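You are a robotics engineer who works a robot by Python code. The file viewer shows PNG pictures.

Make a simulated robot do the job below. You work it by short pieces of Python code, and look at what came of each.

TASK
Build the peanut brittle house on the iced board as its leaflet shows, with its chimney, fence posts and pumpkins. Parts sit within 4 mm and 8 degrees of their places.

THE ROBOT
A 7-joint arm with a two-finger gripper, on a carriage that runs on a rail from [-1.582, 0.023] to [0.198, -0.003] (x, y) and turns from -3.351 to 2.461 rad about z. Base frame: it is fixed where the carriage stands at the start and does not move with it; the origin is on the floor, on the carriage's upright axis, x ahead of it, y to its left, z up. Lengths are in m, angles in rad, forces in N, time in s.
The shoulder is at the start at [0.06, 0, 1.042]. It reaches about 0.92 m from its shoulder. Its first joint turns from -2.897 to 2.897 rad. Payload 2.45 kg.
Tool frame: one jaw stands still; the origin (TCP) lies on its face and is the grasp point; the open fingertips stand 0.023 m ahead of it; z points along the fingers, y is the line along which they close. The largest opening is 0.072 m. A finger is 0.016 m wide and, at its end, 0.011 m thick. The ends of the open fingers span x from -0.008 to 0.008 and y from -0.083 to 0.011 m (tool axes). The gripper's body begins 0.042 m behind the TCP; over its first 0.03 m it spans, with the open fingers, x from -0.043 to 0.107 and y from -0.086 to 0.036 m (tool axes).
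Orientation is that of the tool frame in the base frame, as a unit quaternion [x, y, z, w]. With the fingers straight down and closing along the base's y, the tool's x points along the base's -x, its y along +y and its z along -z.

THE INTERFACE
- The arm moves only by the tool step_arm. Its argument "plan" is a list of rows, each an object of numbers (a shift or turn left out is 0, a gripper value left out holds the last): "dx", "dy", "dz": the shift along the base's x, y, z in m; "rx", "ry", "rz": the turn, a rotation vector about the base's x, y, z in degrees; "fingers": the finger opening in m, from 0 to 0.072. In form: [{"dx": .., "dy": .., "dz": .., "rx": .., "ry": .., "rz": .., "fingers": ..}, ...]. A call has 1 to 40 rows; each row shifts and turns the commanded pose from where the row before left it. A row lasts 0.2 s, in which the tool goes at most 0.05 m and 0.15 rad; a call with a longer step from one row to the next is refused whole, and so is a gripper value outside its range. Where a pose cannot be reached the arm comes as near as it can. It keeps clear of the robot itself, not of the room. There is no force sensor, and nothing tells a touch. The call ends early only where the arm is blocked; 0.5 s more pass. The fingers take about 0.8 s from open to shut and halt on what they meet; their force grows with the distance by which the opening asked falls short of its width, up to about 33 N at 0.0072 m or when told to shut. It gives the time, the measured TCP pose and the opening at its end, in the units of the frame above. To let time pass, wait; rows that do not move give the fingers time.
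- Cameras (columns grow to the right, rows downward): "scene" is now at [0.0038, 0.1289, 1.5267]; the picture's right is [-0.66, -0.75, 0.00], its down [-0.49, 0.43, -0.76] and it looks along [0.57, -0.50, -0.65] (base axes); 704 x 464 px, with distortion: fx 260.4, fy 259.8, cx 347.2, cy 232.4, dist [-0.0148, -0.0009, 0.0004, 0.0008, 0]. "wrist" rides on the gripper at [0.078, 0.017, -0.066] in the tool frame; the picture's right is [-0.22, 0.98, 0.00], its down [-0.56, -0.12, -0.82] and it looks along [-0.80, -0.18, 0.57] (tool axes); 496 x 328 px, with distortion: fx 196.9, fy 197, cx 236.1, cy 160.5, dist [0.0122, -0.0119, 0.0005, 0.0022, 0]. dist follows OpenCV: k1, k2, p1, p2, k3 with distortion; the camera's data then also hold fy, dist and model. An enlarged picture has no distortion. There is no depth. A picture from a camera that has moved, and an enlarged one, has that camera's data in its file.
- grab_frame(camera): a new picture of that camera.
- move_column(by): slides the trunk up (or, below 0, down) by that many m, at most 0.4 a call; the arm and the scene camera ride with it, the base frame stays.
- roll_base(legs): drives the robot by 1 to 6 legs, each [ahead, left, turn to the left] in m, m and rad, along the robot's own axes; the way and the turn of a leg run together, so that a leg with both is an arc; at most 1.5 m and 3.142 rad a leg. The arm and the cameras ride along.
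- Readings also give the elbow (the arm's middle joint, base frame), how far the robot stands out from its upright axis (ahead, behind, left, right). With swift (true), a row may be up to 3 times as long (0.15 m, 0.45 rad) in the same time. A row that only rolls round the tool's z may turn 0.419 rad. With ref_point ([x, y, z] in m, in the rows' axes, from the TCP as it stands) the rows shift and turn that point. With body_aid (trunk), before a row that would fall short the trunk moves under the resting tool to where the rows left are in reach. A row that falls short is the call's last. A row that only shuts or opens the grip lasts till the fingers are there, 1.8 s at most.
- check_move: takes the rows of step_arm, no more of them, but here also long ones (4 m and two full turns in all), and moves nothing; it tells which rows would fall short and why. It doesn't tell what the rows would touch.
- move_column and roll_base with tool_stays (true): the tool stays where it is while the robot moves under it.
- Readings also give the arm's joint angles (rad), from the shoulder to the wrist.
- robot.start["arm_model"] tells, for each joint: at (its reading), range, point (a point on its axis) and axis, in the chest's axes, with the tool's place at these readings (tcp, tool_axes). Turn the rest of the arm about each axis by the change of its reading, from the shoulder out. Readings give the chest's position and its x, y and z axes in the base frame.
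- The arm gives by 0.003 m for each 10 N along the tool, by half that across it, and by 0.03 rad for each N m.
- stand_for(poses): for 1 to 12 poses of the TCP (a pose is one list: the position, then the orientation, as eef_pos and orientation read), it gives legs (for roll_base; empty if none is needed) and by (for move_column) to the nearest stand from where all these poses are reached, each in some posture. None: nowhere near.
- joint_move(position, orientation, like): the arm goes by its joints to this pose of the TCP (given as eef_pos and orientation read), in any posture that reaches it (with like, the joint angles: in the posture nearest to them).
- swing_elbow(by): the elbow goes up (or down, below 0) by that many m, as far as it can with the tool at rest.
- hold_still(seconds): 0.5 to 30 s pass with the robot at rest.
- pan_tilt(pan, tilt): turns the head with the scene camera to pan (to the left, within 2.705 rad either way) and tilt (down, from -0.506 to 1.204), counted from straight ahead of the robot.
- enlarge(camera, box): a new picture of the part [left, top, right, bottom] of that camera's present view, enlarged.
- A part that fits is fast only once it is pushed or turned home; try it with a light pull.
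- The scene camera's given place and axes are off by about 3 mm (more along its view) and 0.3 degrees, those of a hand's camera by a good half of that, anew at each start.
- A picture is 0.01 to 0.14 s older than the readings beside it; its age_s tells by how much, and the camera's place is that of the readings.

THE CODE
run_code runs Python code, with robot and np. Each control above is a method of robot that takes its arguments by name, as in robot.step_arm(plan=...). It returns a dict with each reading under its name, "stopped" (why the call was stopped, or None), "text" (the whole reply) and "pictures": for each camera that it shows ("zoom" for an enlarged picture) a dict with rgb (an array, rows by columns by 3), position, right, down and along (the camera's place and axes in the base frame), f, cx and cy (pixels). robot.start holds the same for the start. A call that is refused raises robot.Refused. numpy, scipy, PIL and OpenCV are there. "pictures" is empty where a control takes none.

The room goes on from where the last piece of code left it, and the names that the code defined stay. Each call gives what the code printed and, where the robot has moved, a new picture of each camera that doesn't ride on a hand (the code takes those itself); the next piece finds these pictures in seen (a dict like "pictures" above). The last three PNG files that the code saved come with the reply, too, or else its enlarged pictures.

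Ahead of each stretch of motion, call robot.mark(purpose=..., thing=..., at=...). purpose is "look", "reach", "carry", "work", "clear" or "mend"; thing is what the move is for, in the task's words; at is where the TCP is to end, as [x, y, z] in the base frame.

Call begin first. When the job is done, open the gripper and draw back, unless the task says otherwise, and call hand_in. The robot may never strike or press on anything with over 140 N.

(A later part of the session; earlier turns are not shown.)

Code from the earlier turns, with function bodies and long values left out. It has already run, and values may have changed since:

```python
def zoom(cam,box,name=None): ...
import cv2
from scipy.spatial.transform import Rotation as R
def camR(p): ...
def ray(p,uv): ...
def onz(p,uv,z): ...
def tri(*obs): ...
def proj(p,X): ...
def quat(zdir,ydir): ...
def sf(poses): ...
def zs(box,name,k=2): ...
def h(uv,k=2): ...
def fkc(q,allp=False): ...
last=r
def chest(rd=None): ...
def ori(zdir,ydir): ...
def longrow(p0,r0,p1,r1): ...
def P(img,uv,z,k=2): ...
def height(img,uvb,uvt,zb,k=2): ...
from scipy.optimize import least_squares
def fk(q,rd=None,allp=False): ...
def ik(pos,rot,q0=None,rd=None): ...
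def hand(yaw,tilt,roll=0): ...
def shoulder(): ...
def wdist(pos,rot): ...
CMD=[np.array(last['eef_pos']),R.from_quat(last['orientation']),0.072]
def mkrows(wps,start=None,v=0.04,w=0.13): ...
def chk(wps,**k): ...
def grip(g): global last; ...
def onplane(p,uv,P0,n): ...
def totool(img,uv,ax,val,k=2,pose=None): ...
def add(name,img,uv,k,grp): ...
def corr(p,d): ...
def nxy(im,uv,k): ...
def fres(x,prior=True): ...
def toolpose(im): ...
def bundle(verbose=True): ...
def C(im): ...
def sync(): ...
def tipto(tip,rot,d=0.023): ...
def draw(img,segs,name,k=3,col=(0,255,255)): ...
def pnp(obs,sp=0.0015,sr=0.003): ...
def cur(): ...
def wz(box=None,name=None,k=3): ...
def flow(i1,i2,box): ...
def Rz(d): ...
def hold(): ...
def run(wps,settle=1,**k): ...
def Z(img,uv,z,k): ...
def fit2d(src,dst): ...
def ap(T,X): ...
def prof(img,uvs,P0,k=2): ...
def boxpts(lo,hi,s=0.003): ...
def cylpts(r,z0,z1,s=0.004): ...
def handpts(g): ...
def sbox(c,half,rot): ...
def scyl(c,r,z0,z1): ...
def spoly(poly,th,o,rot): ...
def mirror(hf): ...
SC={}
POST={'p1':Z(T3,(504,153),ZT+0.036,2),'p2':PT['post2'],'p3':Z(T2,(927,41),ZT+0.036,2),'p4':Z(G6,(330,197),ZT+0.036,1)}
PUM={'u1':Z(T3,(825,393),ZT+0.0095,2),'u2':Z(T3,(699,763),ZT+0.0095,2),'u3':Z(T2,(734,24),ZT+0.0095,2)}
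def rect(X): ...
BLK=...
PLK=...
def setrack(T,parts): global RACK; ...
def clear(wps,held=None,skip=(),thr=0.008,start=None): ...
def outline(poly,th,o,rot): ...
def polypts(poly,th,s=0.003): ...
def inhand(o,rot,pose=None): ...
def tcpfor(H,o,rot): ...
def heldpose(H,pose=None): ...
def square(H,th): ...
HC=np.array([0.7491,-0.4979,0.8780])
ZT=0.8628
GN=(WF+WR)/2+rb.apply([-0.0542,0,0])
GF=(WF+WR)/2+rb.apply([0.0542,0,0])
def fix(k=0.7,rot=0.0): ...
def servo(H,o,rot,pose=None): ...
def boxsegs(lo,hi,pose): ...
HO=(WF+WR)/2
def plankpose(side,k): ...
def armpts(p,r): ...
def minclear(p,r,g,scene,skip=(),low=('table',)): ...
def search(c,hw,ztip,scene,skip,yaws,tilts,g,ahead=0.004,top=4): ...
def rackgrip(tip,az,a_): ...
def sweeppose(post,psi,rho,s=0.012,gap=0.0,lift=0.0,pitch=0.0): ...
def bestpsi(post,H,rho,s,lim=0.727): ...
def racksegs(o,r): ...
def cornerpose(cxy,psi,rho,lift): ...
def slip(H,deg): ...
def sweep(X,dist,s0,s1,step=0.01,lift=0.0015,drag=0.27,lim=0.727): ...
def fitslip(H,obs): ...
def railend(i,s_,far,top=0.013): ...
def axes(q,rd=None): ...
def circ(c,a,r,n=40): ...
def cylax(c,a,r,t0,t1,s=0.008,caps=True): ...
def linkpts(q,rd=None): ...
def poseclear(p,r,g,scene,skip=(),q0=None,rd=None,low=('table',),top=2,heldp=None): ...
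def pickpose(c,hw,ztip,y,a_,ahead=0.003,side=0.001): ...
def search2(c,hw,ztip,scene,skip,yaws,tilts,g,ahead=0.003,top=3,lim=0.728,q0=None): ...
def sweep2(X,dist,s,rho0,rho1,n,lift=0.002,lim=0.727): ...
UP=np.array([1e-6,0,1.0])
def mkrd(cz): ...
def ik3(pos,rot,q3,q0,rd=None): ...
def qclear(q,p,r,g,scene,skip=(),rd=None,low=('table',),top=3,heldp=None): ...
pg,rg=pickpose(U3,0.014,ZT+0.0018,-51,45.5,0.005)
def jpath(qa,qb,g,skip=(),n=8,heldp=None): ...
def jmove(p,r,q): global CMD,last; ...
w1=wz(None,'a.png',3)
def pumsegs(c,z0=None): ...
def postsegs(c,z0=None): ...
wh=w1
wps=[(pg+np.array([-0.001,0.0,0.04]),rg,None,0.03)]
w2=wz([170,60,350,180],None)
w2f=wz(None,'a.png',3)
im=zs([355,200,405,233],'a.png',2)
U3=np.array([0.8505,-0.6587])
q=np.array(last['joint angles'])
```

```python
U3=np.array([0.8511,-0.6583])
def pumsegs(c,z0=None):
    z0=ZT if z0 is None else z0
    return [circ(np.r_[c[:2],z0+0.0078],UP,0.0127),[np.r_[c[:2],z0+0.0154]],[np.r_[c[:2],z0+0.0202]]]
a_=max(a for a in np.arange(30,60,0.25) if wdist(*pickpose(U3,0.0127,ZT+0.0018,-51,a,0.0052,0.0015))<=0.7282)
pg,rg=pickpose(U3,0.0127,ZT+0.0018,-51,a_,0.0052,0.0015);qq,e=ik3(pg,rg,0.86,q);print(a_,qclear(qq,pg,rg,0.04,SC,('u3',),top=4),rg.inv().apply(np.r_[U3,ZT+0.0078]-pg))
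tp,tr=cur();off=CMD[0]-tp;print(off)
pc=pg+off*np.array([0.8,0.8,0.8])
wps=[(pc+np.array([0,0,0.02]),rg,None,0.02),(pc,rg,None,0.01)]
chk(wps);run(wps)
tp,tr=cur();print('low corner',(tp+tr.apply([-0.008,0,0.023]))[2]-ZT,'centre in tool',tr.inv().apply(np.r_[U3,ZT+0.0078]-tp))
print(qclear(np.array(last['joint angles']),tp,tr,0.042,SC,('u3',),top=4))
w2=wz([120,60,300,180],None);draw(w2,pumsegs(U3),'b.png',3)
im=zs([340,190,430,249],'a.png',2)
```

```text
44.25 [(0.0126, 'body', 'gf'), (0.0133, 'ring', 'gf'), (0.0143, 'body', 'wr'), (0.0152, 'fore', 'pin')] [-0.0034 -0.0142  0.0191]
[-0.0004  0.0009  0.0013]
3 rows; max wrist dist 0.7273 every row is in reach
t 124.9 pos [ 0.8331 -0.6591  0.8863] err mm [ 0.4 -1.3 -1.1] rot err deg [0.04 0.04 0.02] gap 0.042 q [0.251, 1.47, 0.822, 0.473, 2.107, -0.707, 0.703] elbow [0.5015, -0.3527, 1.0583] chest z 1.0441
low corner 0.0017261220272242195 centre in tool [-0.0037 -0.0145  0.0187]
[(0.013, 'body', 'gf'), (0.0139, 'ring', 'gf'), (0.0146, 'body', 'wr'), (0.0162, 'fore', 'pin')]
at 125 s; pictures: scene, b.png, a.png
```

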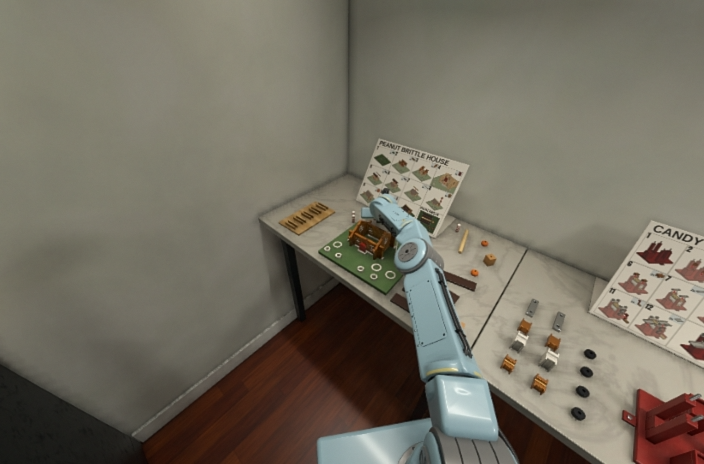

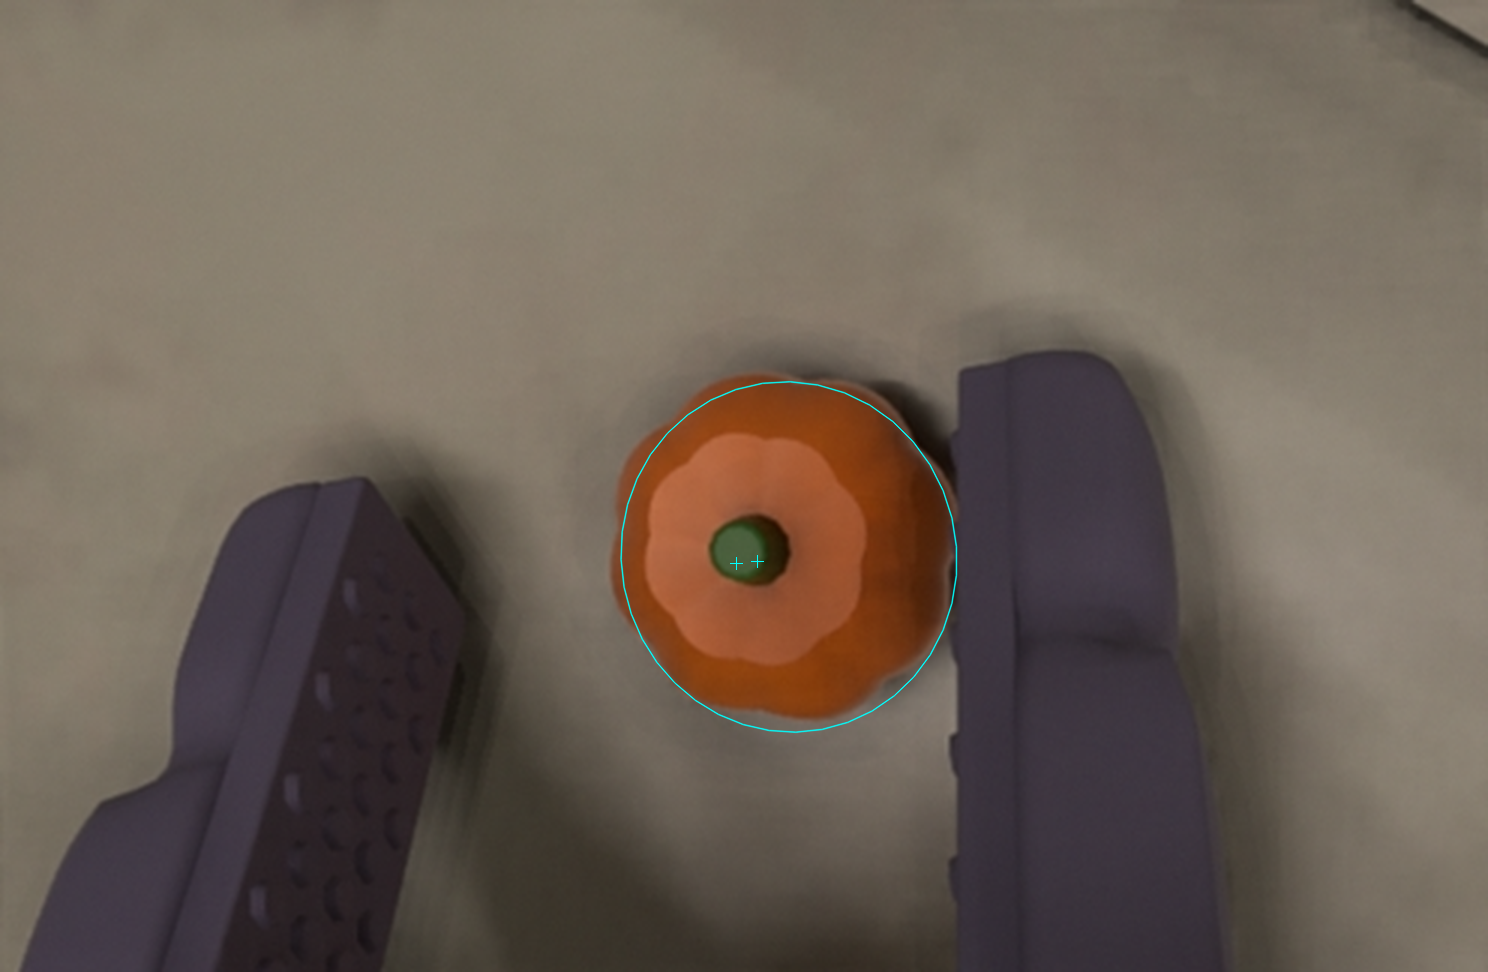

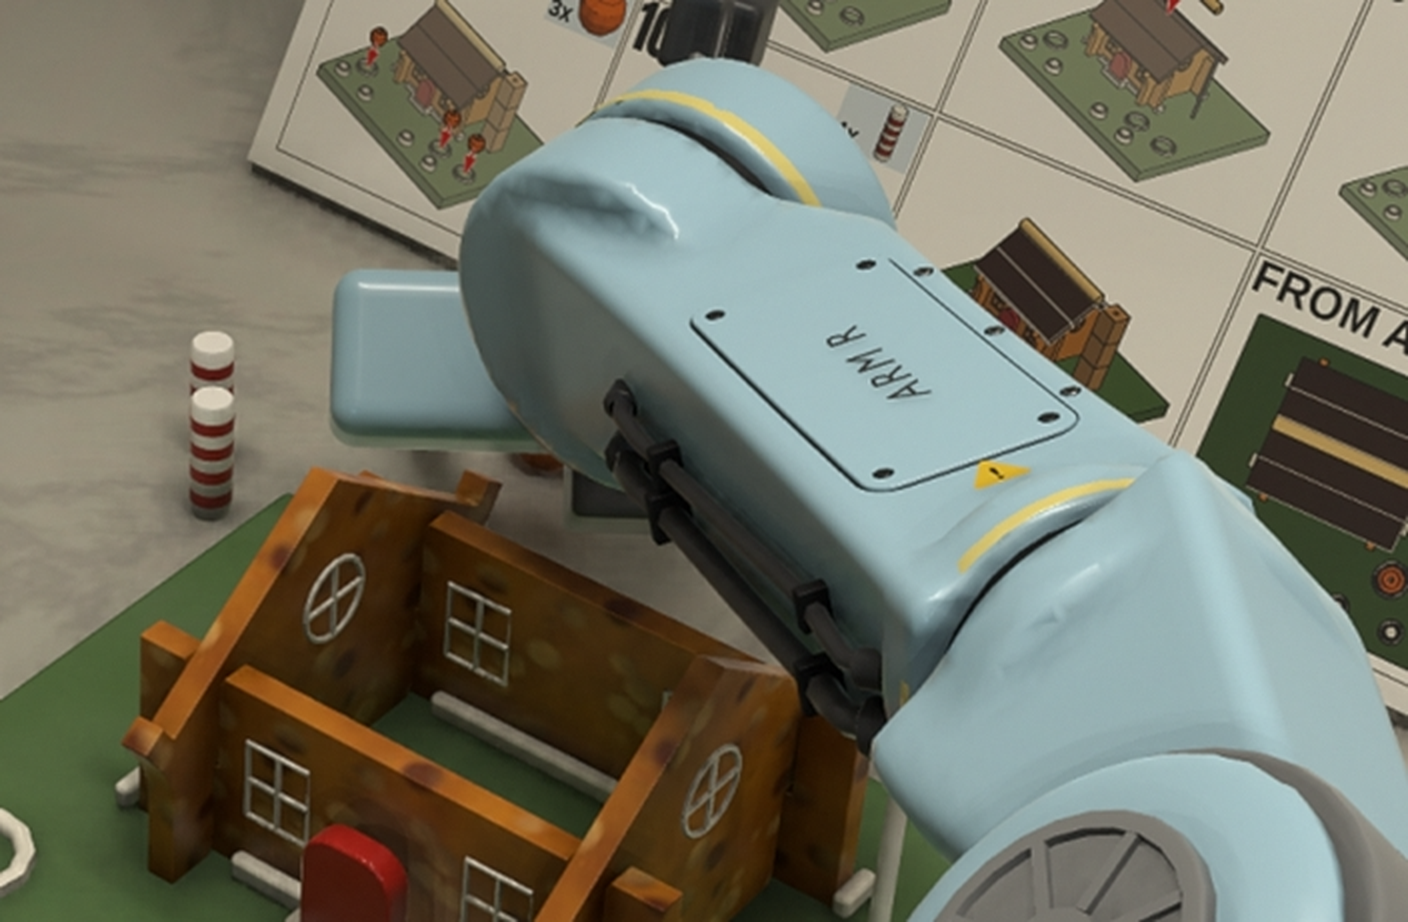

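```python
grip(0.0215)
w2=wz([120,60,300,180],None);draw(w2,pumsegs(U3),'b.png',3)
```

```text
gap 0.0239 err mm [ 0.6 -1.1 -0.6] rot err deg [ 0.06 -0.05  0.05] None
at 126 s; pictures: scene, b.png
```

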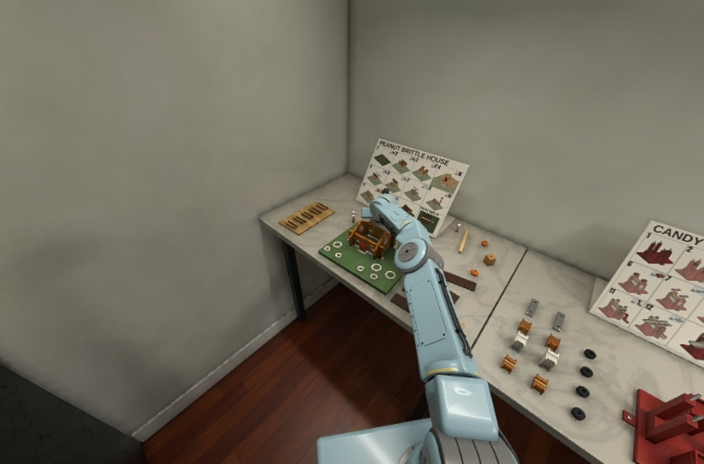

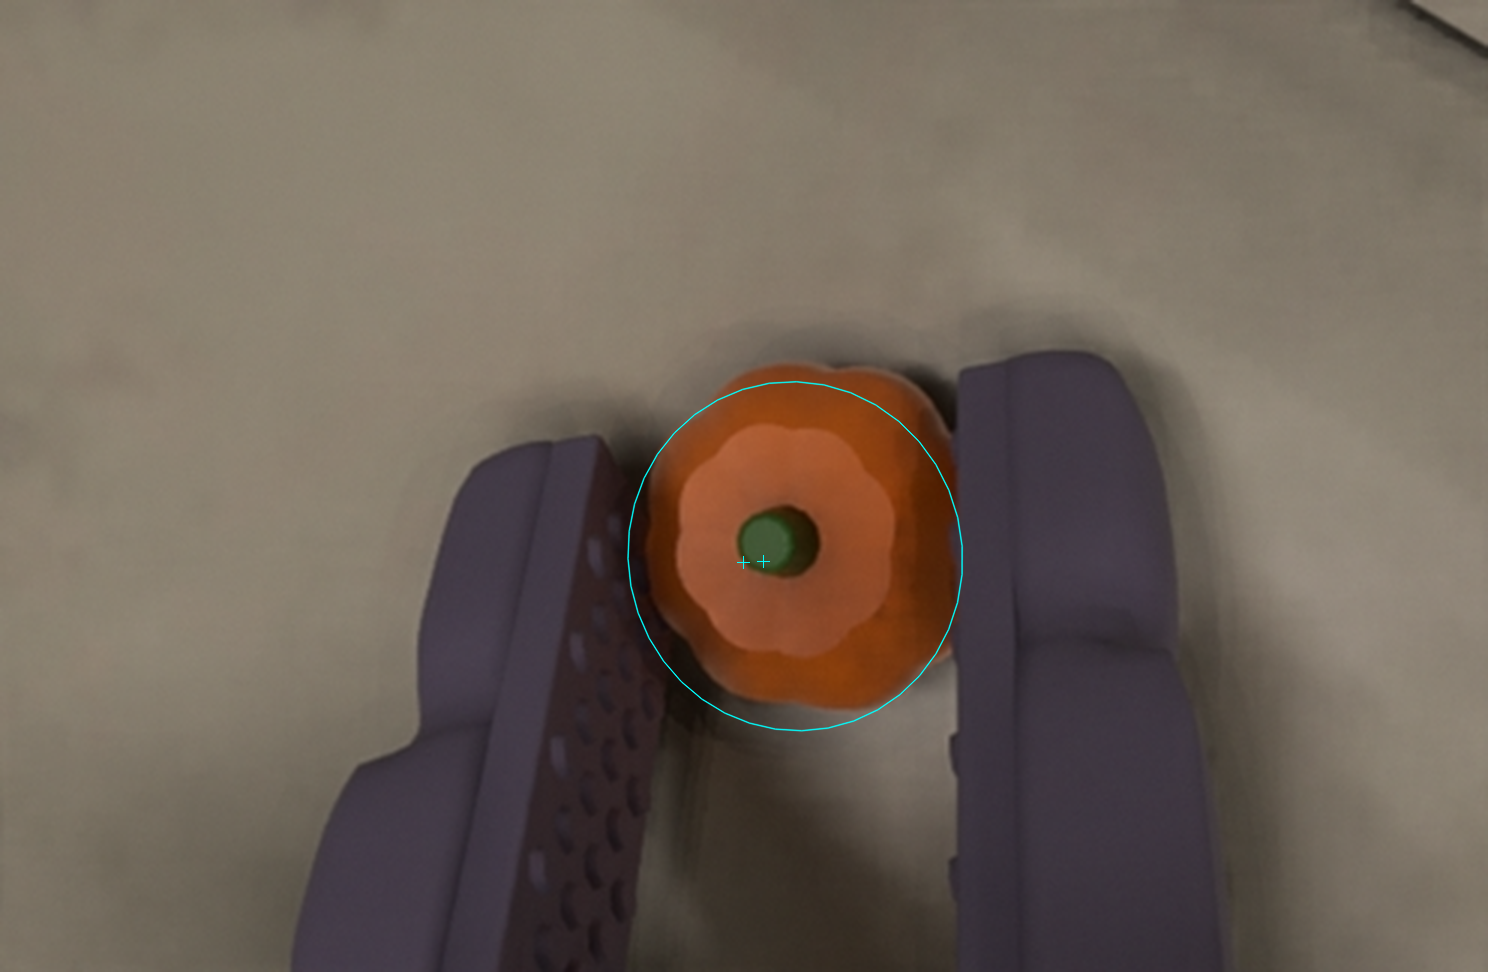

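```python
tp,tr=cur();c_=Z(w2,(786,541),ZT+0.0154,3);print(c_)
HP=inhand(np.r_[c_[:2],ZT],Rz(0),(tp,tr));PUMP=np.vstack([cylpts(0.0127,0.003,0.0124),cylpts(0.008,0,0.0154)]);heldP=(HP[1].apply(PUMP)+HP[0],0.024)
SC.pop('u3',None)
BLK['b3']=(np.array([0.7115,-0.6274,0.8953]),21.8);SC['b3']=sbox([0.7115,-0.6274,ZT+0.01625],(0.0126,0.0126,0.01625),Rz(21.8))
PARK=np.array([0.60,-0.655,ZT])
pp,rp=tcpfor(HP,PARK,Rz(8))
wps=[(CMD[0]+np.array([-0.004,0.002,0.035]),CMD[1],None,0.018),(CMD[0]+np.array([-0.03,-0.002,0.085]),CMD[1],None,0.03),(pp+np.array([0.06,0,0.085]),rp),(pp+np.array([0.005,0,0.04]),rp),(pp+np.array([0,0,0.008]),rp,None,0.02)]
clear(wps,heldP,thr=0.02);chk(wps)
def armpath(wps,g,skip=(),heldp=None,q0=None,step=0.025,scene=None,thr=0.03):
    q=np.array(last['joint angles'] if q0 is None else q0,float);best={};em=0
    rows,poses=mkrows([(w_[0],w_[1]) for w_ in wps],v=step,w=0.12)
    for i,(p,r,_) in enumerate(poses):
        q,e=ik(p,r,q);em=max(em,e)
        for hn,Xw in linkpts(q).items():
            cc=Xw.mean(0);rad=np.linalg.norm(Xw-cc,axis=1).max()
            for sn,f in (scene or SC).items():
                if sn in skip or f(cc[None])[0]>rad+thr: continue
                d=f(Xw).min()
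                if d<thr and d<best.get((hn,sn),(9,))[0]: best[(hn,sn)]=(round(float(d),4),'%d/%d'%(i+1,len(poses)))
    print('arm',sorted(best.items(),key=lambda kv:kv[1][0]),'end q',np.round(q,2),'ik err',round(em,4));return q
armpath(wps,0.024)
```

```text
[ 0.8504 -0.6603  0.8782]
clearance [(('held', 'table'), (0.0064, '1/61')), (('fix', 'table'), (0.0087, '1/61')), (('mov', 'table'), (0.0087, '1/61')), (('ring', 'gf'), (0.0162, '1/61')), (('body', 'gf'), (0.0165, '1/61')), (('body', 'wr'), (0.0175, '1/61')), (('box', 'gf'), (0.0185, '1/61'))]
12 rows; max wrist dist 0.7248 every row is in reach
arm [] end q [ 0.89  1.11  0.79  1.53  1.31 -0.27  1.22] ik err 0.0
at 126 s; pictures: scene
```

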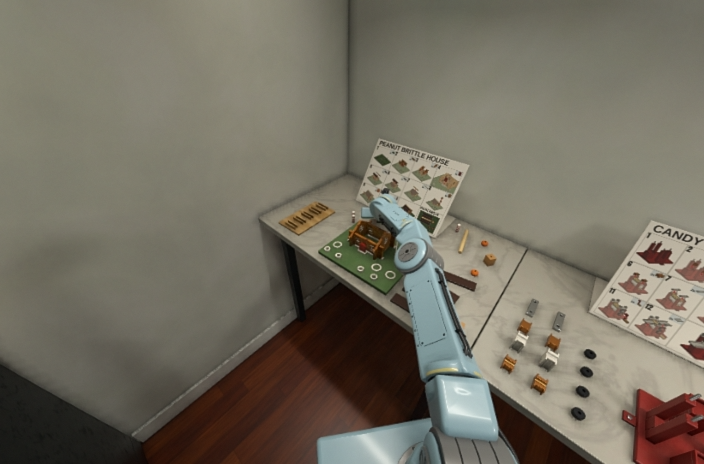

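```python
pp,rp=tcpfor(HP,PARK,Rz(32))
rm=tcpfor(HP,PARK,Rz(24))[1]
wps=[(CMD[0]+np.array([-0.004,0.002,0.035]),CMD[1],None,0.018),(CMD[0]+np.array([-0.03,-0.002,0.085]),CMD[1],None,0.03),(pp+np.array([0.06,0,0.085]),rm),(pp+np.array([0.005,0,0.04]),rp),(pp+np.array([0,0,0.006]),rp,None,0.02)]
clear(wps,heldP,thr=0.02);chk(wps);armpath(wps,0.024)
robot.mark(purpose='carry',thing='far pumpkin to a waiting spot clear of the roof',at=[float(v) for v in pp])
run(wps)
o_,r_=heldpose(HP);print(o_-[0,0,ZT])
w2=wz([120,60,300,180],None);draw(w2,pumsegs(o_,o_[2]),'b.png',3);w3=wz(None,'a.png',3)
```

```text
clearance [(('held', 'table'), (0.006, '61/61')), (('fix', 'table'), (0.0082, '61/61')), (('mov', 'table'), (0.0083, '61/61')), (('ring', 'gf'), (0.0162, '1/61')), (('body', 'gf'), (0.0165, '1/61')), (('body', 'wr'), (0.0175, '1/61')), (('box', 'gf'), (0.0185, '1/61'))]
12 rows; max wrist dist 0.7248 every row is in reach
arm [] end q [ 1.07  1.42  1.27  1.34  2.15 -0.62 -0.12] ik err 0.0
t 128.5 pos [ 0.5839 -0.6632  0.8926] err mm [-0.9 -0.4 -0.2] rot err deg [ 0.09  0.1  -0.04] gap 0.0239 q [1.07, 1.414, 1.258, 1.34, 2.171, -0.611, -0.129] elbow [0.1965, -0.4433, 1.0968] chest z 1.0441
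[ 0.599  -0.6553  0.0058]
at 129 s; pictures: scene, b.png, a.png
```

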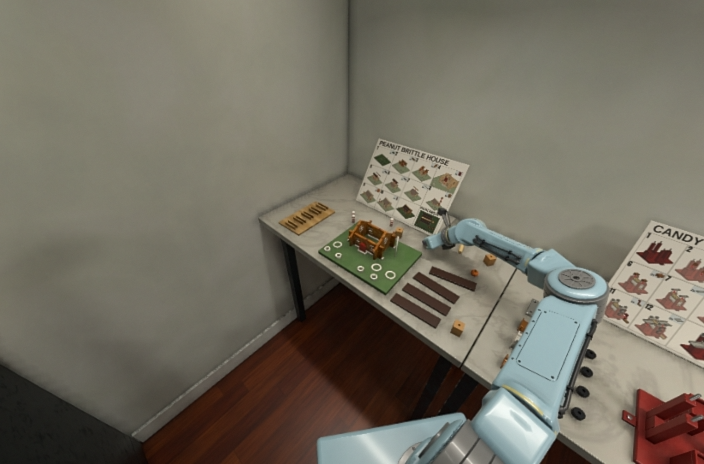

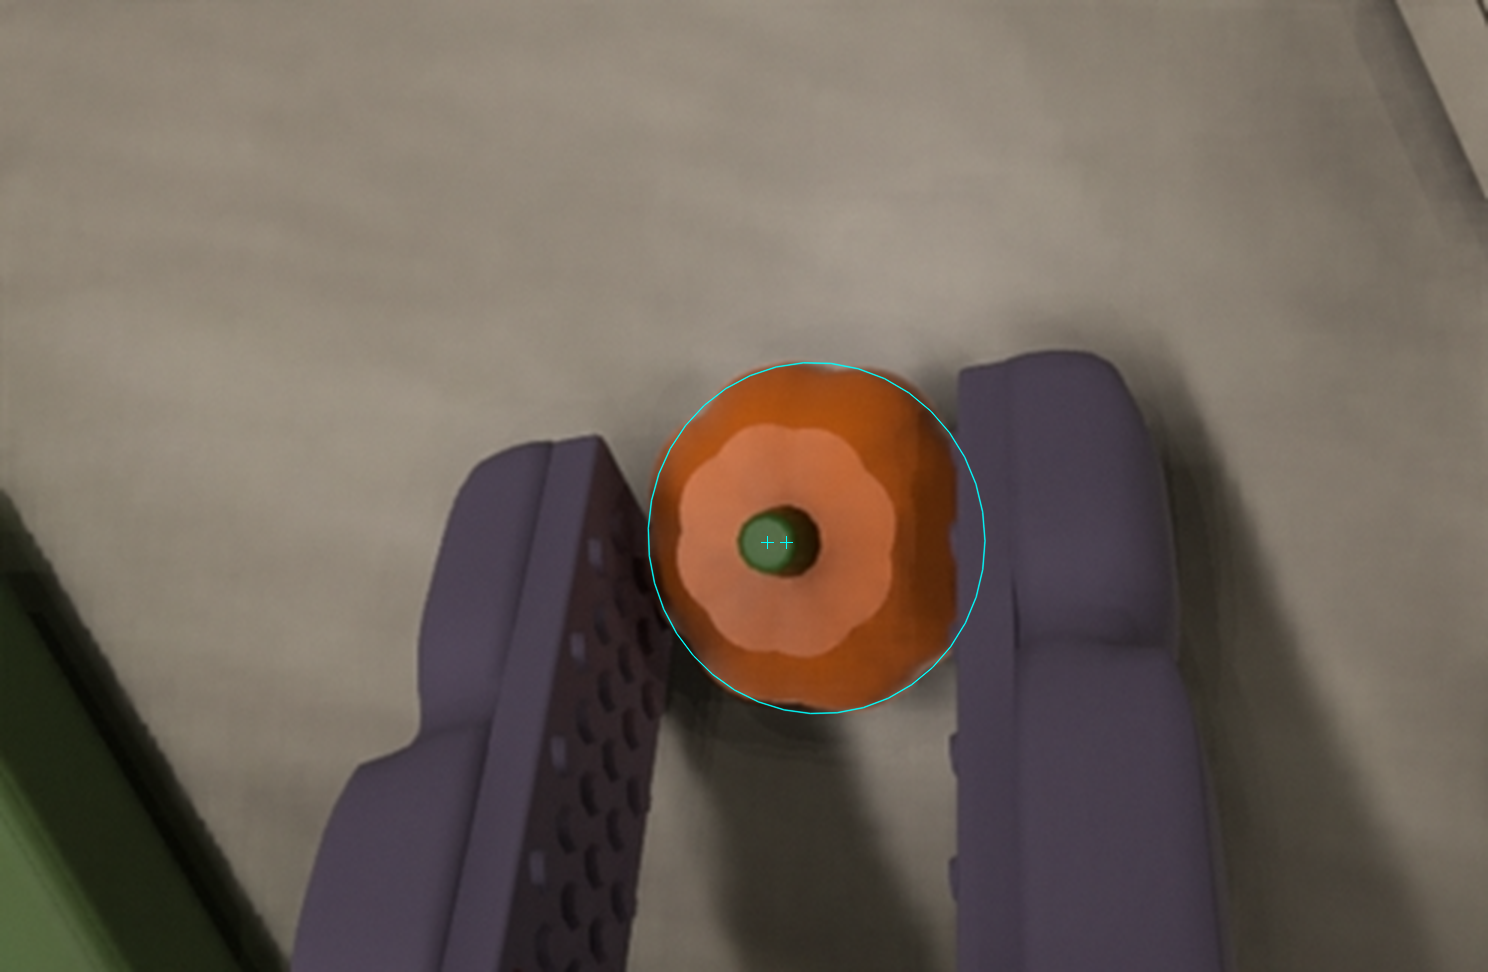

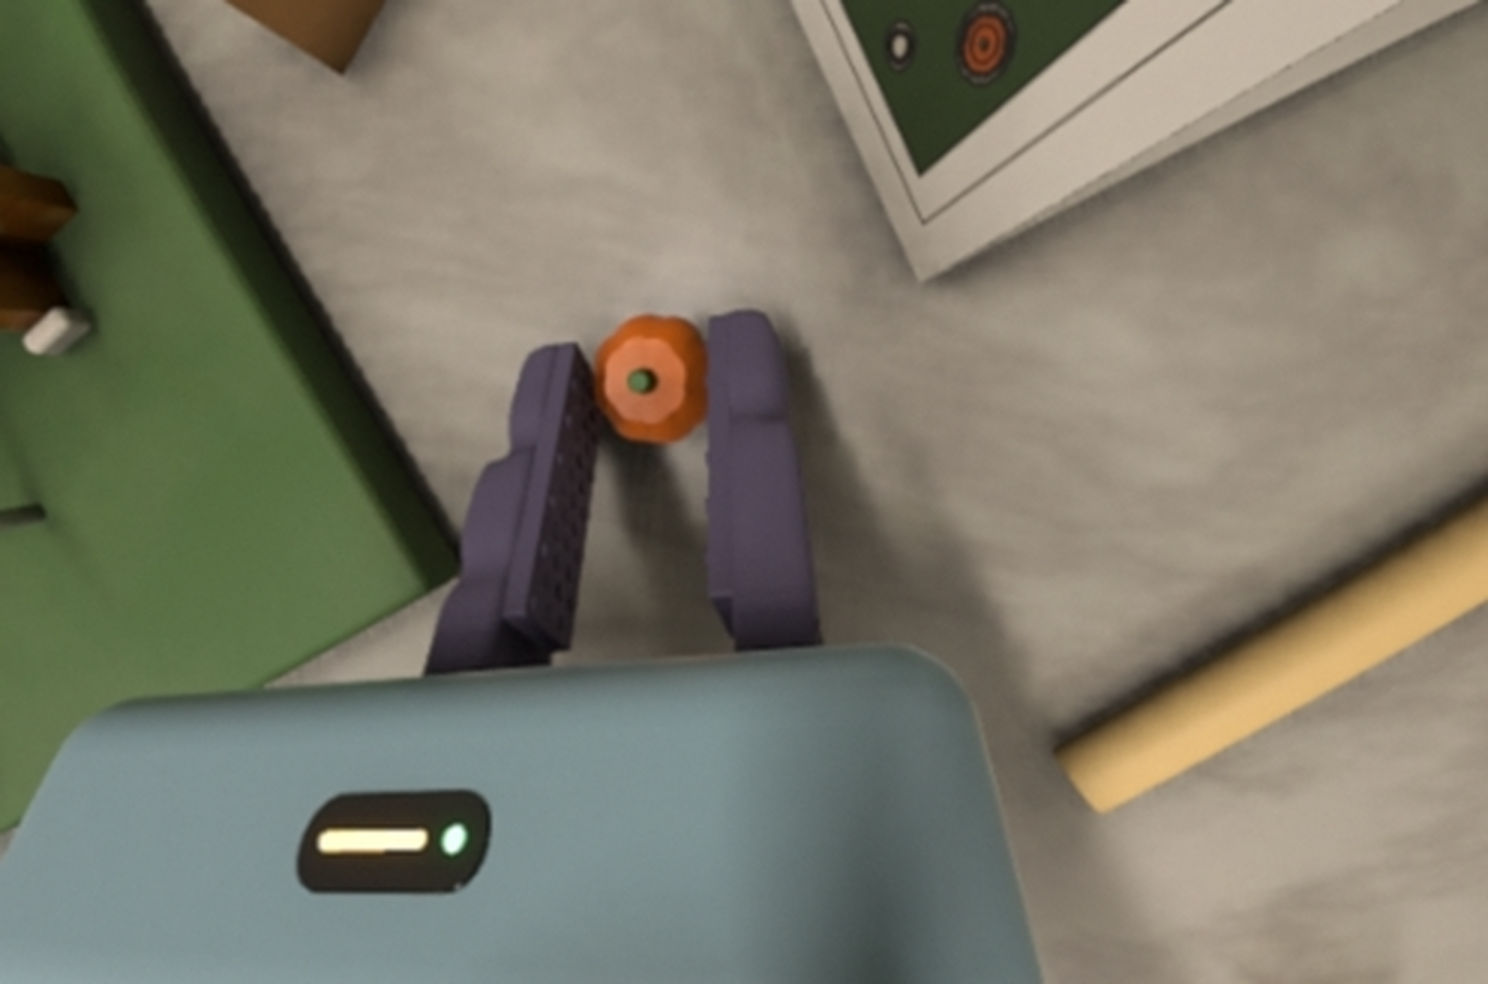

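```python
sc0=robot.grab_frame(camera='scene')['pictures']['scene']
a=Z(sc0,(1180,625),ZT,2);print('leaflet2 foot',a)
o,d=ray(C(sc0),h((1302,443),2));t=(a[0]-o[0])/d[0];top=o+d*t;print('top',top)
print('red base',Z(sc0,(1275,780),ZT+0.01,2),Z(sc0,(1265,905),ZT+0.01,2),Z(sc0,(1245,835),ZT,2))
print([np.round(Z(sc0,uv,ZT+0.01,2),3) for uv in ((1065,615),(1117,643),(1018,728),(1080,768),(1180,708),(1157,828))])
print(PLK)
print(HO,HC,GN,GF)
```

```text
leaflet2 foot [ 0.0833 -0.7062  0.8628]
top [ 0.0833 -0.8546  1.1207]
red base [-0.0254 -0.5113  0.8728] [-0.021  -0.3537  0.8728] [-0.0064 -0.4254  0.8628]
[array([ 0.22 , -0.599,  0.873]), array([ 0.152, -0.597,  0.873]), array([ 0.222, -0.376,  0.873]), array([ 0.152, -0.375,  0.873]), array([ 0.071, -0.542,  0.873]), array([ 0.073, -0.362,  0.873])]
{'l1': (array([ 0.4804, -0.3624,  0.8708]), np.float64(2.7499562156132407)), 'l2': (array([ 0.4764, -0.4201,  0.8708]), np.float64(1.0600635703507932)), 'l3': (array([ 0.4753, -0.4815,  0.8708]), np.float64(-2.9269576474630217)), 'l4': (array([ 0.4509, -0.5536,  0.8708]), np.float64(10.6267900918586))}
[ 0.7494 -0.4979  0.8785] [ 0.7491 -0.4979  0.878 ] [ 0.6952 -0.4995  0.8785] [ 0.8036 -0.4963  0.8785]
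at 129 s; pictures: none, as the robot has not moved
```

```python
SC['other']=sbox([-0.07,-0.49,ZT+0.03],(0.33,0.16,0.03),Rz(0));SC['red']=sbox([-0.2,-0.43,ZT+0.08],(0.18,0.09,0.08),Rz(0))
SC['leaflet2']=sbox([-0.13,-0.78,0.992],(0.215,0.004,0.15),R.from_euler('x',30,degrees=True))
PL=np.array([0.0745,0.01735,0.00365]);PLP=boxpts(-PL,PL)
def plankgrip(a,off=0.0,side=0.0,low=0.0012):
    """plank pose in the hand"""
    r=hand(0,a);p=np.array([off-0.0015,-PL[1]-side,-PL[2]+low])-r.apply([-0.008,0,0.023]);return [r.inv().apply(-p),r.inv()]
def plk(k): return np.r_[PLK[k][0][:2],ZT+PL[2]],Rz(PLK[k][1])
for side,k in ((-1,0),(-1,1),(1,0),(1,1)):
    for a_,off in ((55,0),(60,-0.008),(65,-0.015),(75,0)):
        p,r=tcpfor(plankgrip(a_,off),*plankpose(side,k));q,e=ik(p,r)
        print(side,k,a_,off,round(wdist(p,r),4),np.round(q,2),round(e,4),qclear(q,p,r,0.04,SC,low=(),top=2))
```

```text
-1 0 55 0 0.7402 [ 0.39  1.57  1.82  0.21  2.81 -1.96 -0.02] 0.0014 [(0.0164, 'mov', 'wr'), (0.0167, 'fix', 'wr')]
-1 0 60 -0.008 0.7487 [ 0.39  1.55  1.74  0.21  2.86 -2.    0.01] 0.0035 [(0.0164, 'mov', 'wr'), (0.0167, 'fix', 'wr')]
-1 0 65 -0.015 0.7575 [ 0.39  1.54  1.71  0.21  2.86 -2.05  0.03] 0.0056 [(0.0164, 'mov', 'wr'), (0.0167, 'fix', 'wr')]
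-1 0 75 0 0.7902 [ 0.34  1.51  1.58  0.21  2.85 -2.    0.01] 0.0135 [(0.0164, 'mov', 'wr'), (0.0167, 'fix', 'wr')]
-1 1 55 0 0.717 [ 0.57  1.54  1.67  0.65  2.86 -1.75  0.08] 0.0 [(0.0058, 'fix', 'wr'), (0.0366, 'box', 'gn')]
-1 1 60 -0.008 0.7258 [ 0.5   1.54  1.73  0.51  2.86 -1.95  0.15] 0.0 [(0.0058, 'fix', 'wr'), (0.036, 'fix', 'gn')]
-1 1 65 -0.015 0.7349 [ 0.36  1.52  1.83  0.21  2.86 -2.22  0.18] 0.0002 [(0.0058, 'fix', 'wr'), (0.0312, 'fix', 'gn')]
-1 1 75 0 0.7685 [ 0.32  1.5   1.73  0.21  2.82 -2.18  0.16] 0.0085 [(0.0058, 'fix', 'wr'), (0.0368, 'fix', 'gf')]
1 0 55 0 0.5148 [ 0.77  1.27  1.37  1.81  1.28 -1.11  0.74] 0.0 [(0.0082, 'mov', 'door'), (0.0118, 'fix', 'wf')]
1 0 60 -0.008 0.5176 [ 0.73  1.18  1.29  1.8   1.37 -1.11  0.78] 0.0 [(0.0093, 'mov', 'door'), (0.0118, 'fix', 'wf')]
1 0 65 -0.015 0.5224 [ 0.68  1.1   1.2   1.78  1.47 -1.11  0.79] 0.0 [(0.0118, 'fix', 'wf'), (0.012, 'mov', 'door')]
1 0 75 0 0.5581 [ 0.49  1.    1.    1.64  1.72 -1.13  0.74] 0.0 [(0.0082, 'mov', 'door'), (0.0118, 'fix', 'wf')]
1 1 55 0 0.5358 [ 0.77  1.22  1.35  1.73  1.34 -1.    0.63] 0.0 [(0.0027, 'mov', 'wf'), (0.0198, 'mov', 'door')]
1 1 60 -0.008 0.5385 [ 0.73  1.13  1.26  1.72  1.43 -1.01  0.66] 0.0 [(0.0027, 'mov', 'wf'), (0.0214, 'mov', 'door')]
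1 1 65 -0.015 0.5431 [ 0.68  1.06  1.18  1.7   1.53 -1.03  0.66] 0.0 [(0.0027, 'mov', 'wf'), (0.0234, 'mov', 'door')]
1 1 75 0 0.5775 [ 0.5   0.99  0.99  1.55  1.78 -1.1   0.61] 0.0 [(0.0027, 'mov', 'wf'), (0.0199, 'mov', 'door')]
at 129 s; pictures: none, as the robot has not moved
```

```python
for a_,off in ((50,0),(50,-0.008),(48,0),(52,-0.012)):
    p,r=tcpfor(plankgrip(a_,off),*plankpose(-1,0));q,e=ik(p,r)
    print(a_,off,round(wdist(p,r),4),np.round(q,2),round(e,4),np.round(axes(q)[0][3],3),qclear(q,p,r,0.04,SC,low=(),top=3))
G=plankgrip(50,-0.008,side=0.002)
pg,rg=tcpfor(G,*plk('l4'));print(pg)
q,e=ik(pg,rg);print(q,qclear(q,pg,rg,0.046,SC,top=5))
```

```text
50 0 0.7274 [ 0.53  1.58  1.71  0.48  2.86 -1.75 -0.03] 0.0 [ 0.414 -0.409  1.044] [(0.0164, 'mov', 'wr'), (0.0167, 'fix', 'wr'), (0.0258, 'box', 'gn')]
50 -0.008 0.7233 [ 0.57  1.58  1.69  0.56  2.86 -1.71 -0.03] 0.0 [ 0.398 -0.416  1.043] [(0.0164, 'mov', 'wr'), (0.0167, 'fix', 'wr'), (0.0262, 'fix', 'gn')]
48 0 0.7223 [ 0.57  1.59  1.68  0.57  2.86 -1.65 -0.05] 0.0 [ 0.397 -0.416  1.042] [(0.0164, 'mov', 'wr'), (0.0167, 'fix', 'wr'), (0.0243, 'box', 'gn')]
52 -0.012 0.7264 [ 0.55  1.58  1.71  0.5   2.86 -1.79 -0.01] 0.0 [ 0.407 -0.412  1.045] [(0.0164, 'mov', 'wr'), (0.0167, 'fix', 'wr'), (0.0245, 'fix', 'gn')]
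[ 0.4366 -0.576   0.8868]
[ 1.4253  1.4994  1.4354  1.6138  2.4728 -1.0963 -0.6167] [(0.002, 'fix', 'l4'), (0.0093, 'mov', 'l4'), (0.0173, 'elbow', 'red'), (0.0188, 'box', 'u2'), (0.0192, 'mov', 'l3')]
at 129 s; pictures: none, as the robot has not moved
```

```python
ft=Z(sc0,(1300,852),ZT+0.01,2);o,d=ray(C(sc0),h((1372,795),2));t=(ft[:2]-o[:2])@d[:2]/(d[:2]@d[:2]);print('red frame',ft,o+d*t)
G=plankgrip(50,-0.006,side=0.002);pg,rg=tcpfor(G,*plk('l4'))
p0=CMD[0]+np.array([0,0,-0.0056]);r0=CMD[1]
run([(p0,r0,None,0.006)]);o_,r_=heldpose(HP);print('pumpkin base',o_-[0,0,ZT])
robot.mark(purpose='clear',thing='far pumpkin',at=[float(v) for v in p0+np.array([0,0,0.04])])
grip(0.046)
PUM['u3']=np.r_[o_[:2],ZT+0.0078];SC['u3']=scyl(o_,0.0127,ZT,ZT+0.02)
yv=r0.as_matrix()[:,1]
wps=[(p0+yv*0.003+np.array([-0.003,0,0.012]),r0,None,0.012),(p0+yv*0.003+np.array([-0.02,0.008,0.045]),r0),(pg+np.array([0.03,-0.02,0.055]),hand(3,49)),(pg+np.array([0,0,0.03]),rg)]
clear(wps,thr=0.012);chk(wps);armpath(wps,0.046)
```

```text
red frame [-0.0482 -0.4363  0.8728] [-0.0356 -0.4445  0.9896]
t 129.1 pos [ 0.5838 -0.6631  0.8879] err mm [-1.  -0.2  0.7] rot err deg [ 0.04  0.14 -0.01] gap 0.0239 q [1.068, 1.421, 1.253, 1.339, 2.164, -0.604, -0.133] elbow [0.1998, -0.4442, 1.093] chest z 1.0441
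pumpkin base [ 0.5989 -0.6552  0.0011]
gap 0.046 err mm [-1.  -0.2  0.7] rot err deg [ 0.04  0.14 -0.02] None
clearance [(('fix', 'u3'), (0.0005, '1/38')), (('fix', 'table'), (0.0066, '1/38')), (('mov', 'table'), (0.0067, '1/38'))]
9 rows; max wrist dist 0.6230 every row is in reach
arm [(('elbow', 'red'), (0.0206, '10/10'))] end q [ 1.43  1.47  1.48  1.61  2.51 -1.14 -0.58] ik err 0.0
at 130 s; pictures: scene
```

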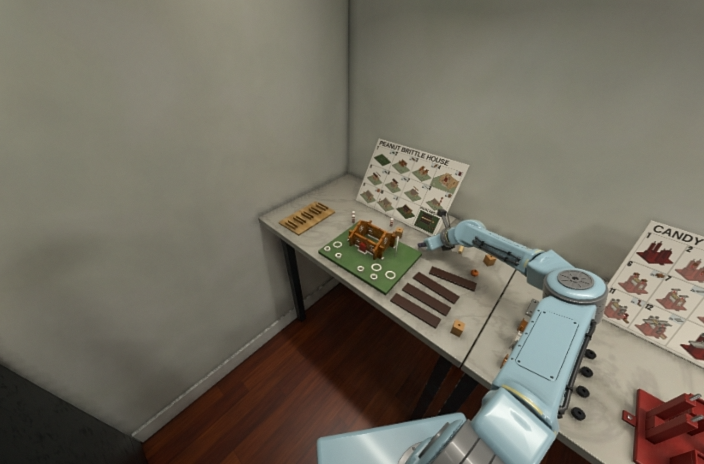

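```python
SC['red']=sbox([-0.2,-0.43,ZT+0.068],(0.18,0.09,0.068),Rz(0))
robot.mark(purpose='reach',thing='roof plank (rear lower)',at=[float(v) for v in pg])
run(wps)
def planksegs(o,r): return boxsegs(-PL,PL,(o,r))
w1=wz(None,None);draw(w1,planksegs(*plk('l4'))+planksegs(*plk('l3'))+pumsegs(PUM['u2'])+pumsegs(PUM['u3']),'a.png',3)
im=zoom('scene',[390,220,500,292]);draw(im,pumsegs(PUM['u3'])+planksegs(*plk('l4')),'b.png',2)
```

```text
t 132.4 pos [ 0.4392 -0.5739  0.9158] err mm [ 0.7  1.7 -1. ] rot err deg [ 0.14 -0.29 -0.15] gap 0.046 q [1.429, 1.461, 1.47, 1.621, 2.513, -1.124, -0.585] elbow [0.0597, -0.4057, 1.0865] chest z 1.0441
at 132 s; pictures: scene, a.png, b.png
```

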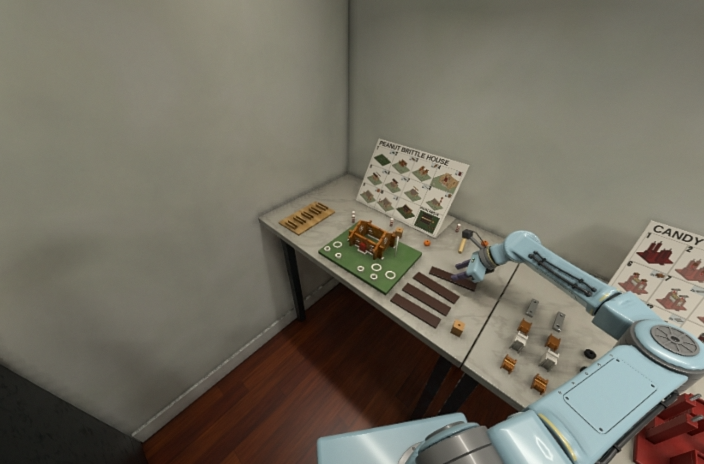

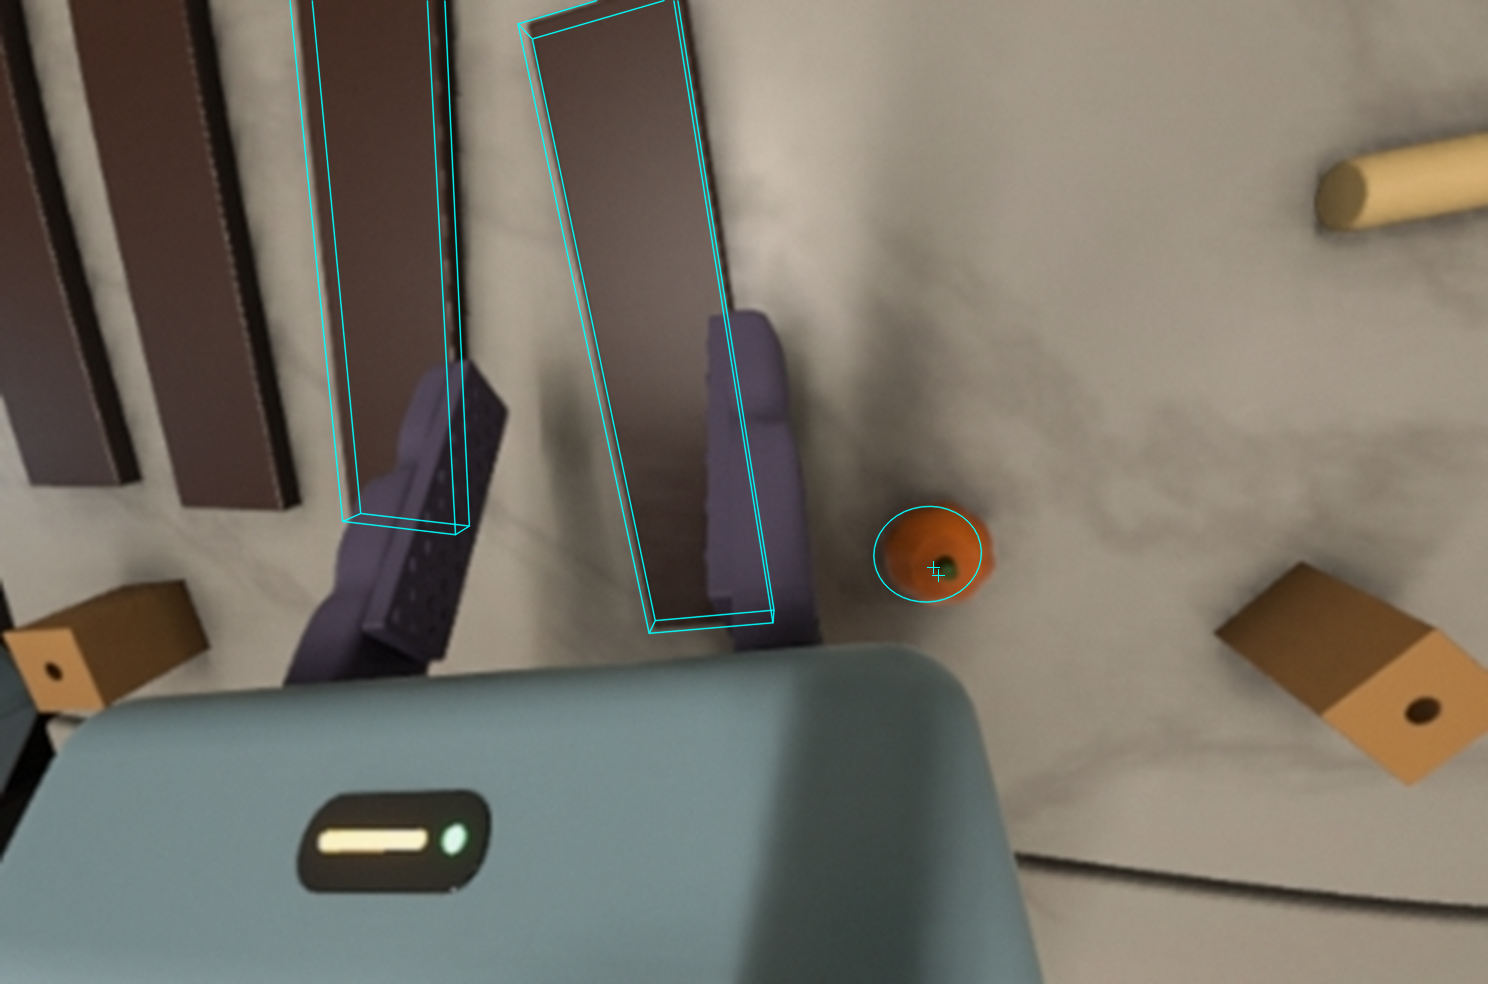

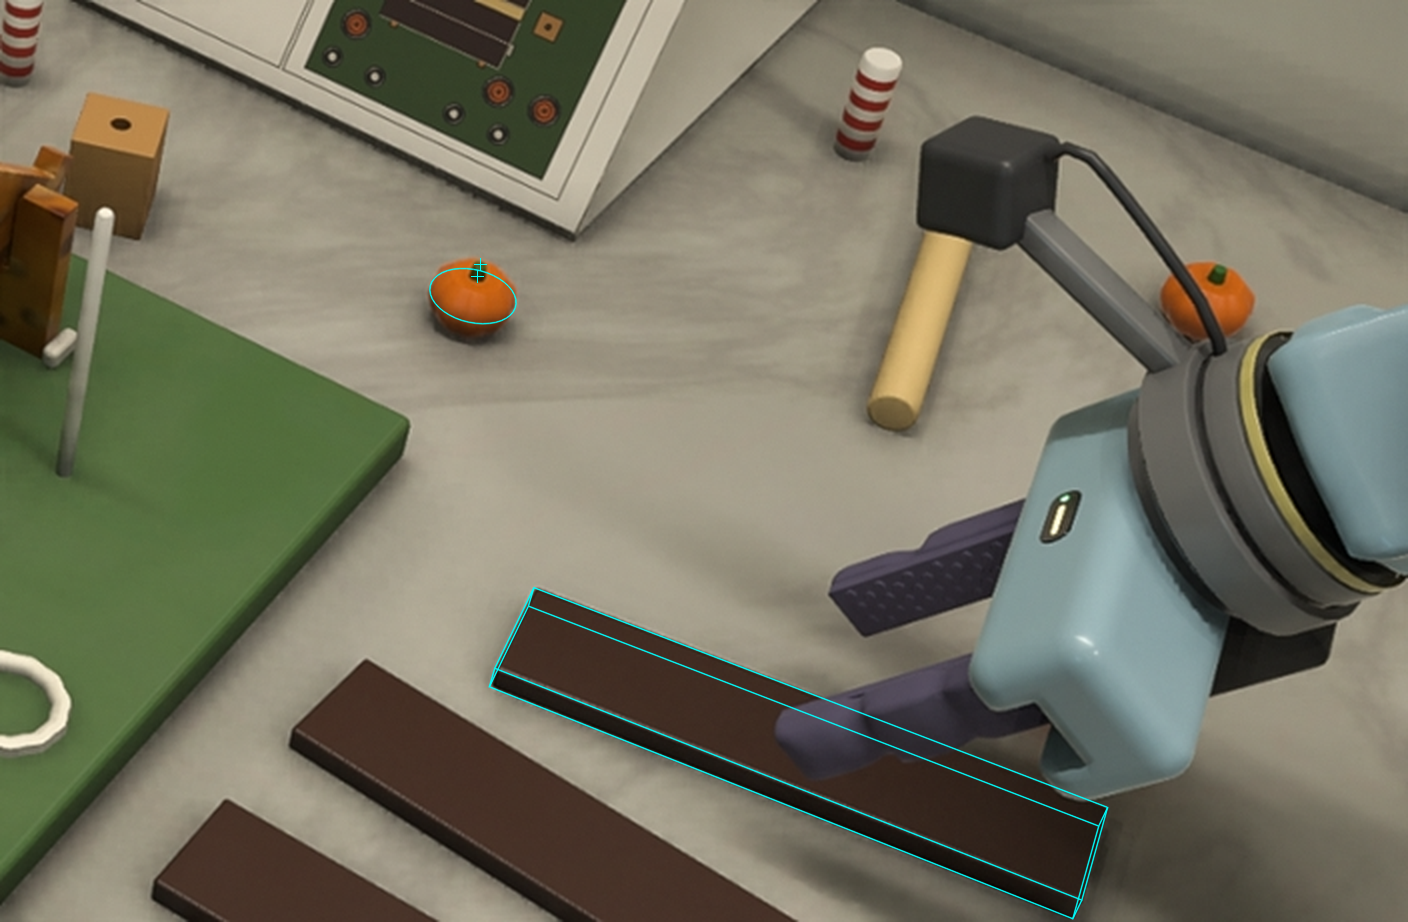

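```python
from scipy.ndimage import map_coordinates, gaussian_filter
from scipy.spatial import ConvexHull
def handmask(img,g,grow=4):
    ci=C(img);tp,tr=img['tcp'];m=np.zeros(img['rgb'].shape[:2],np.uint8)
    hp=handpts(g)
    for k_ in ('fix','mov','body'):
        X=hp[k_];X=X[X[:,2]>-0.062];Xw=tr.apply(X)+tp
        dep=(Xw-ci['position'])@ci['along'];uv=proj(ci,Xw[dep>0.02]);uv=uv[(np.abs(uv)<3000).all(1)]
        cv2.fillConvexPoly(m,cv2.convexHull(np.round(uv).astype(np.int32)),1)
    return cv2.dilate(m,np.ones((2*grow+1,2*grow+1),np.uint8))>0
def silfit(img,lo,hi,posef,x0,mask=None,rng=5,sign=1,prior=None,chan=None,minstep=12):
    """fit a box outline; sign +1: the box is darker than what lies round it"""
    ci=C(img);rgb=img['rgb'].astype(float);G_=gaussian_filter(rgb.mean(2) if chan is None else rgb@np.array(chan),0.6);Hh,Ww=G_.shape
    cor=np.array([[x,y,z_] for x in (lo[0],hi[0]) for y in (lo[1],hi[1]) for z_ in (lo[2],hi[2])]);x=np.array(x0,float)
    for it in range(3):
        o,r=posef(x);uv=proj(ci,r.apply(cor)+o);hv=ConvexHull(uv).vertices;cen=uv.mean(0);obs=[]
        for i,j in zip(hv,np.roll(hv,-1)):
            L=np.linalg.norm(uv[j]-uv[i])
            if L<8: continue
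            for t in np.linspace(0,1,int(min(L,600)/4)+2)[1:-1]:
                Xl=cor[i]+(cor[j]-cor[i])*t;u2=proj(ci,r.apply([Xl,Xl+(cor[j]-cor[i])*0.01])+o);u=u2[0];tn=u2[1]-u2[0];tn/=np.linalg.norm(tn);n=np.array([tn[1],-tn[0]])
                if n@(u-cen)<0: n=-n
                ss=np.arange(-rng,rng+0.01,0.25);pts=u+np.outer(ss,n)
                if pts.min()<1 or pts[:,0].max()>Ww-2 or pts[:,1].max()>Hh-2: continue
                if mask is not None and mask[pts[:,1].round().astype(int),pts[:,0].round().astype(int)].any(): continue
                v=map_coordinates(G_,[pts[:,1],pts[:,0]],order=1);g=sign*(v[6:]-v[:-6]);k_=np.argmax(g)
                if g[k_]<minstep or k_ in (0,len(g)-1): continue
                w=np.clip(g-0.6*g[k_],0,None);w[np.abs(np.arange(len(g))-k_)>6]=0;obs.append((Xl,u+n*(w@ss[3:-3])/w.sum(),n))
        XL=np.array([o_[0] for o_ in obs]);U=np.array([o_[1] for o_ in obs]);N=np.array([o_[2] for o_ in obs])
        def f(x_):
            o,r=posef(x_);res=((proj(ci,r.apply(XL)+o)-U)*N).sum(1);return np.r_[res,(x_-x0)/(prior if prior is not None else 10)]
        s=least_squares(f,x,loss='soft_l1',f_scale=0.5);x=s.x
    print('silfit',np.round(x,2),'n',len(obs),'rms px',round(float(np.sqrt(np.mean(s.fun[:len(obs)]**2))),2));return posef(x)
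def fitplank(img,k,g):
    o,r=plk(k);return silfit(img,-PL,PL,lambda x:(o+np.array([x[0],x[1],0])*0.001,Rz(x[2])*r),[0,0,0],handmask(img,g))
o4,r4=fitplank(w1,'l4',0.046);draw(w1,planksegs(o4,r4),'a.png',3)
print('b2',Z(w1,(1423,710),ZT+0.0325,3),'b1',Z(w1,(54,671),ZT+0.0325,3),'u2',Z(w1,(947,570),ZT+0.0202,3),'stick end',Z(w1,(1341,197),ZT+0.007,3))
WL4=w1
```

```text
silfit [ 0.06 -1.78 -0.36] n 74 rms px 0.37
b2 [ 0.3869 -0.7124  0.8953] b1 [ 0.3599 -0.381   0.8953] u2 [ 0.4047 -0.6234  0.883 ] stick end [ 0.484  -0.692   0.8698]
at 132 s; pictures: a.png
```

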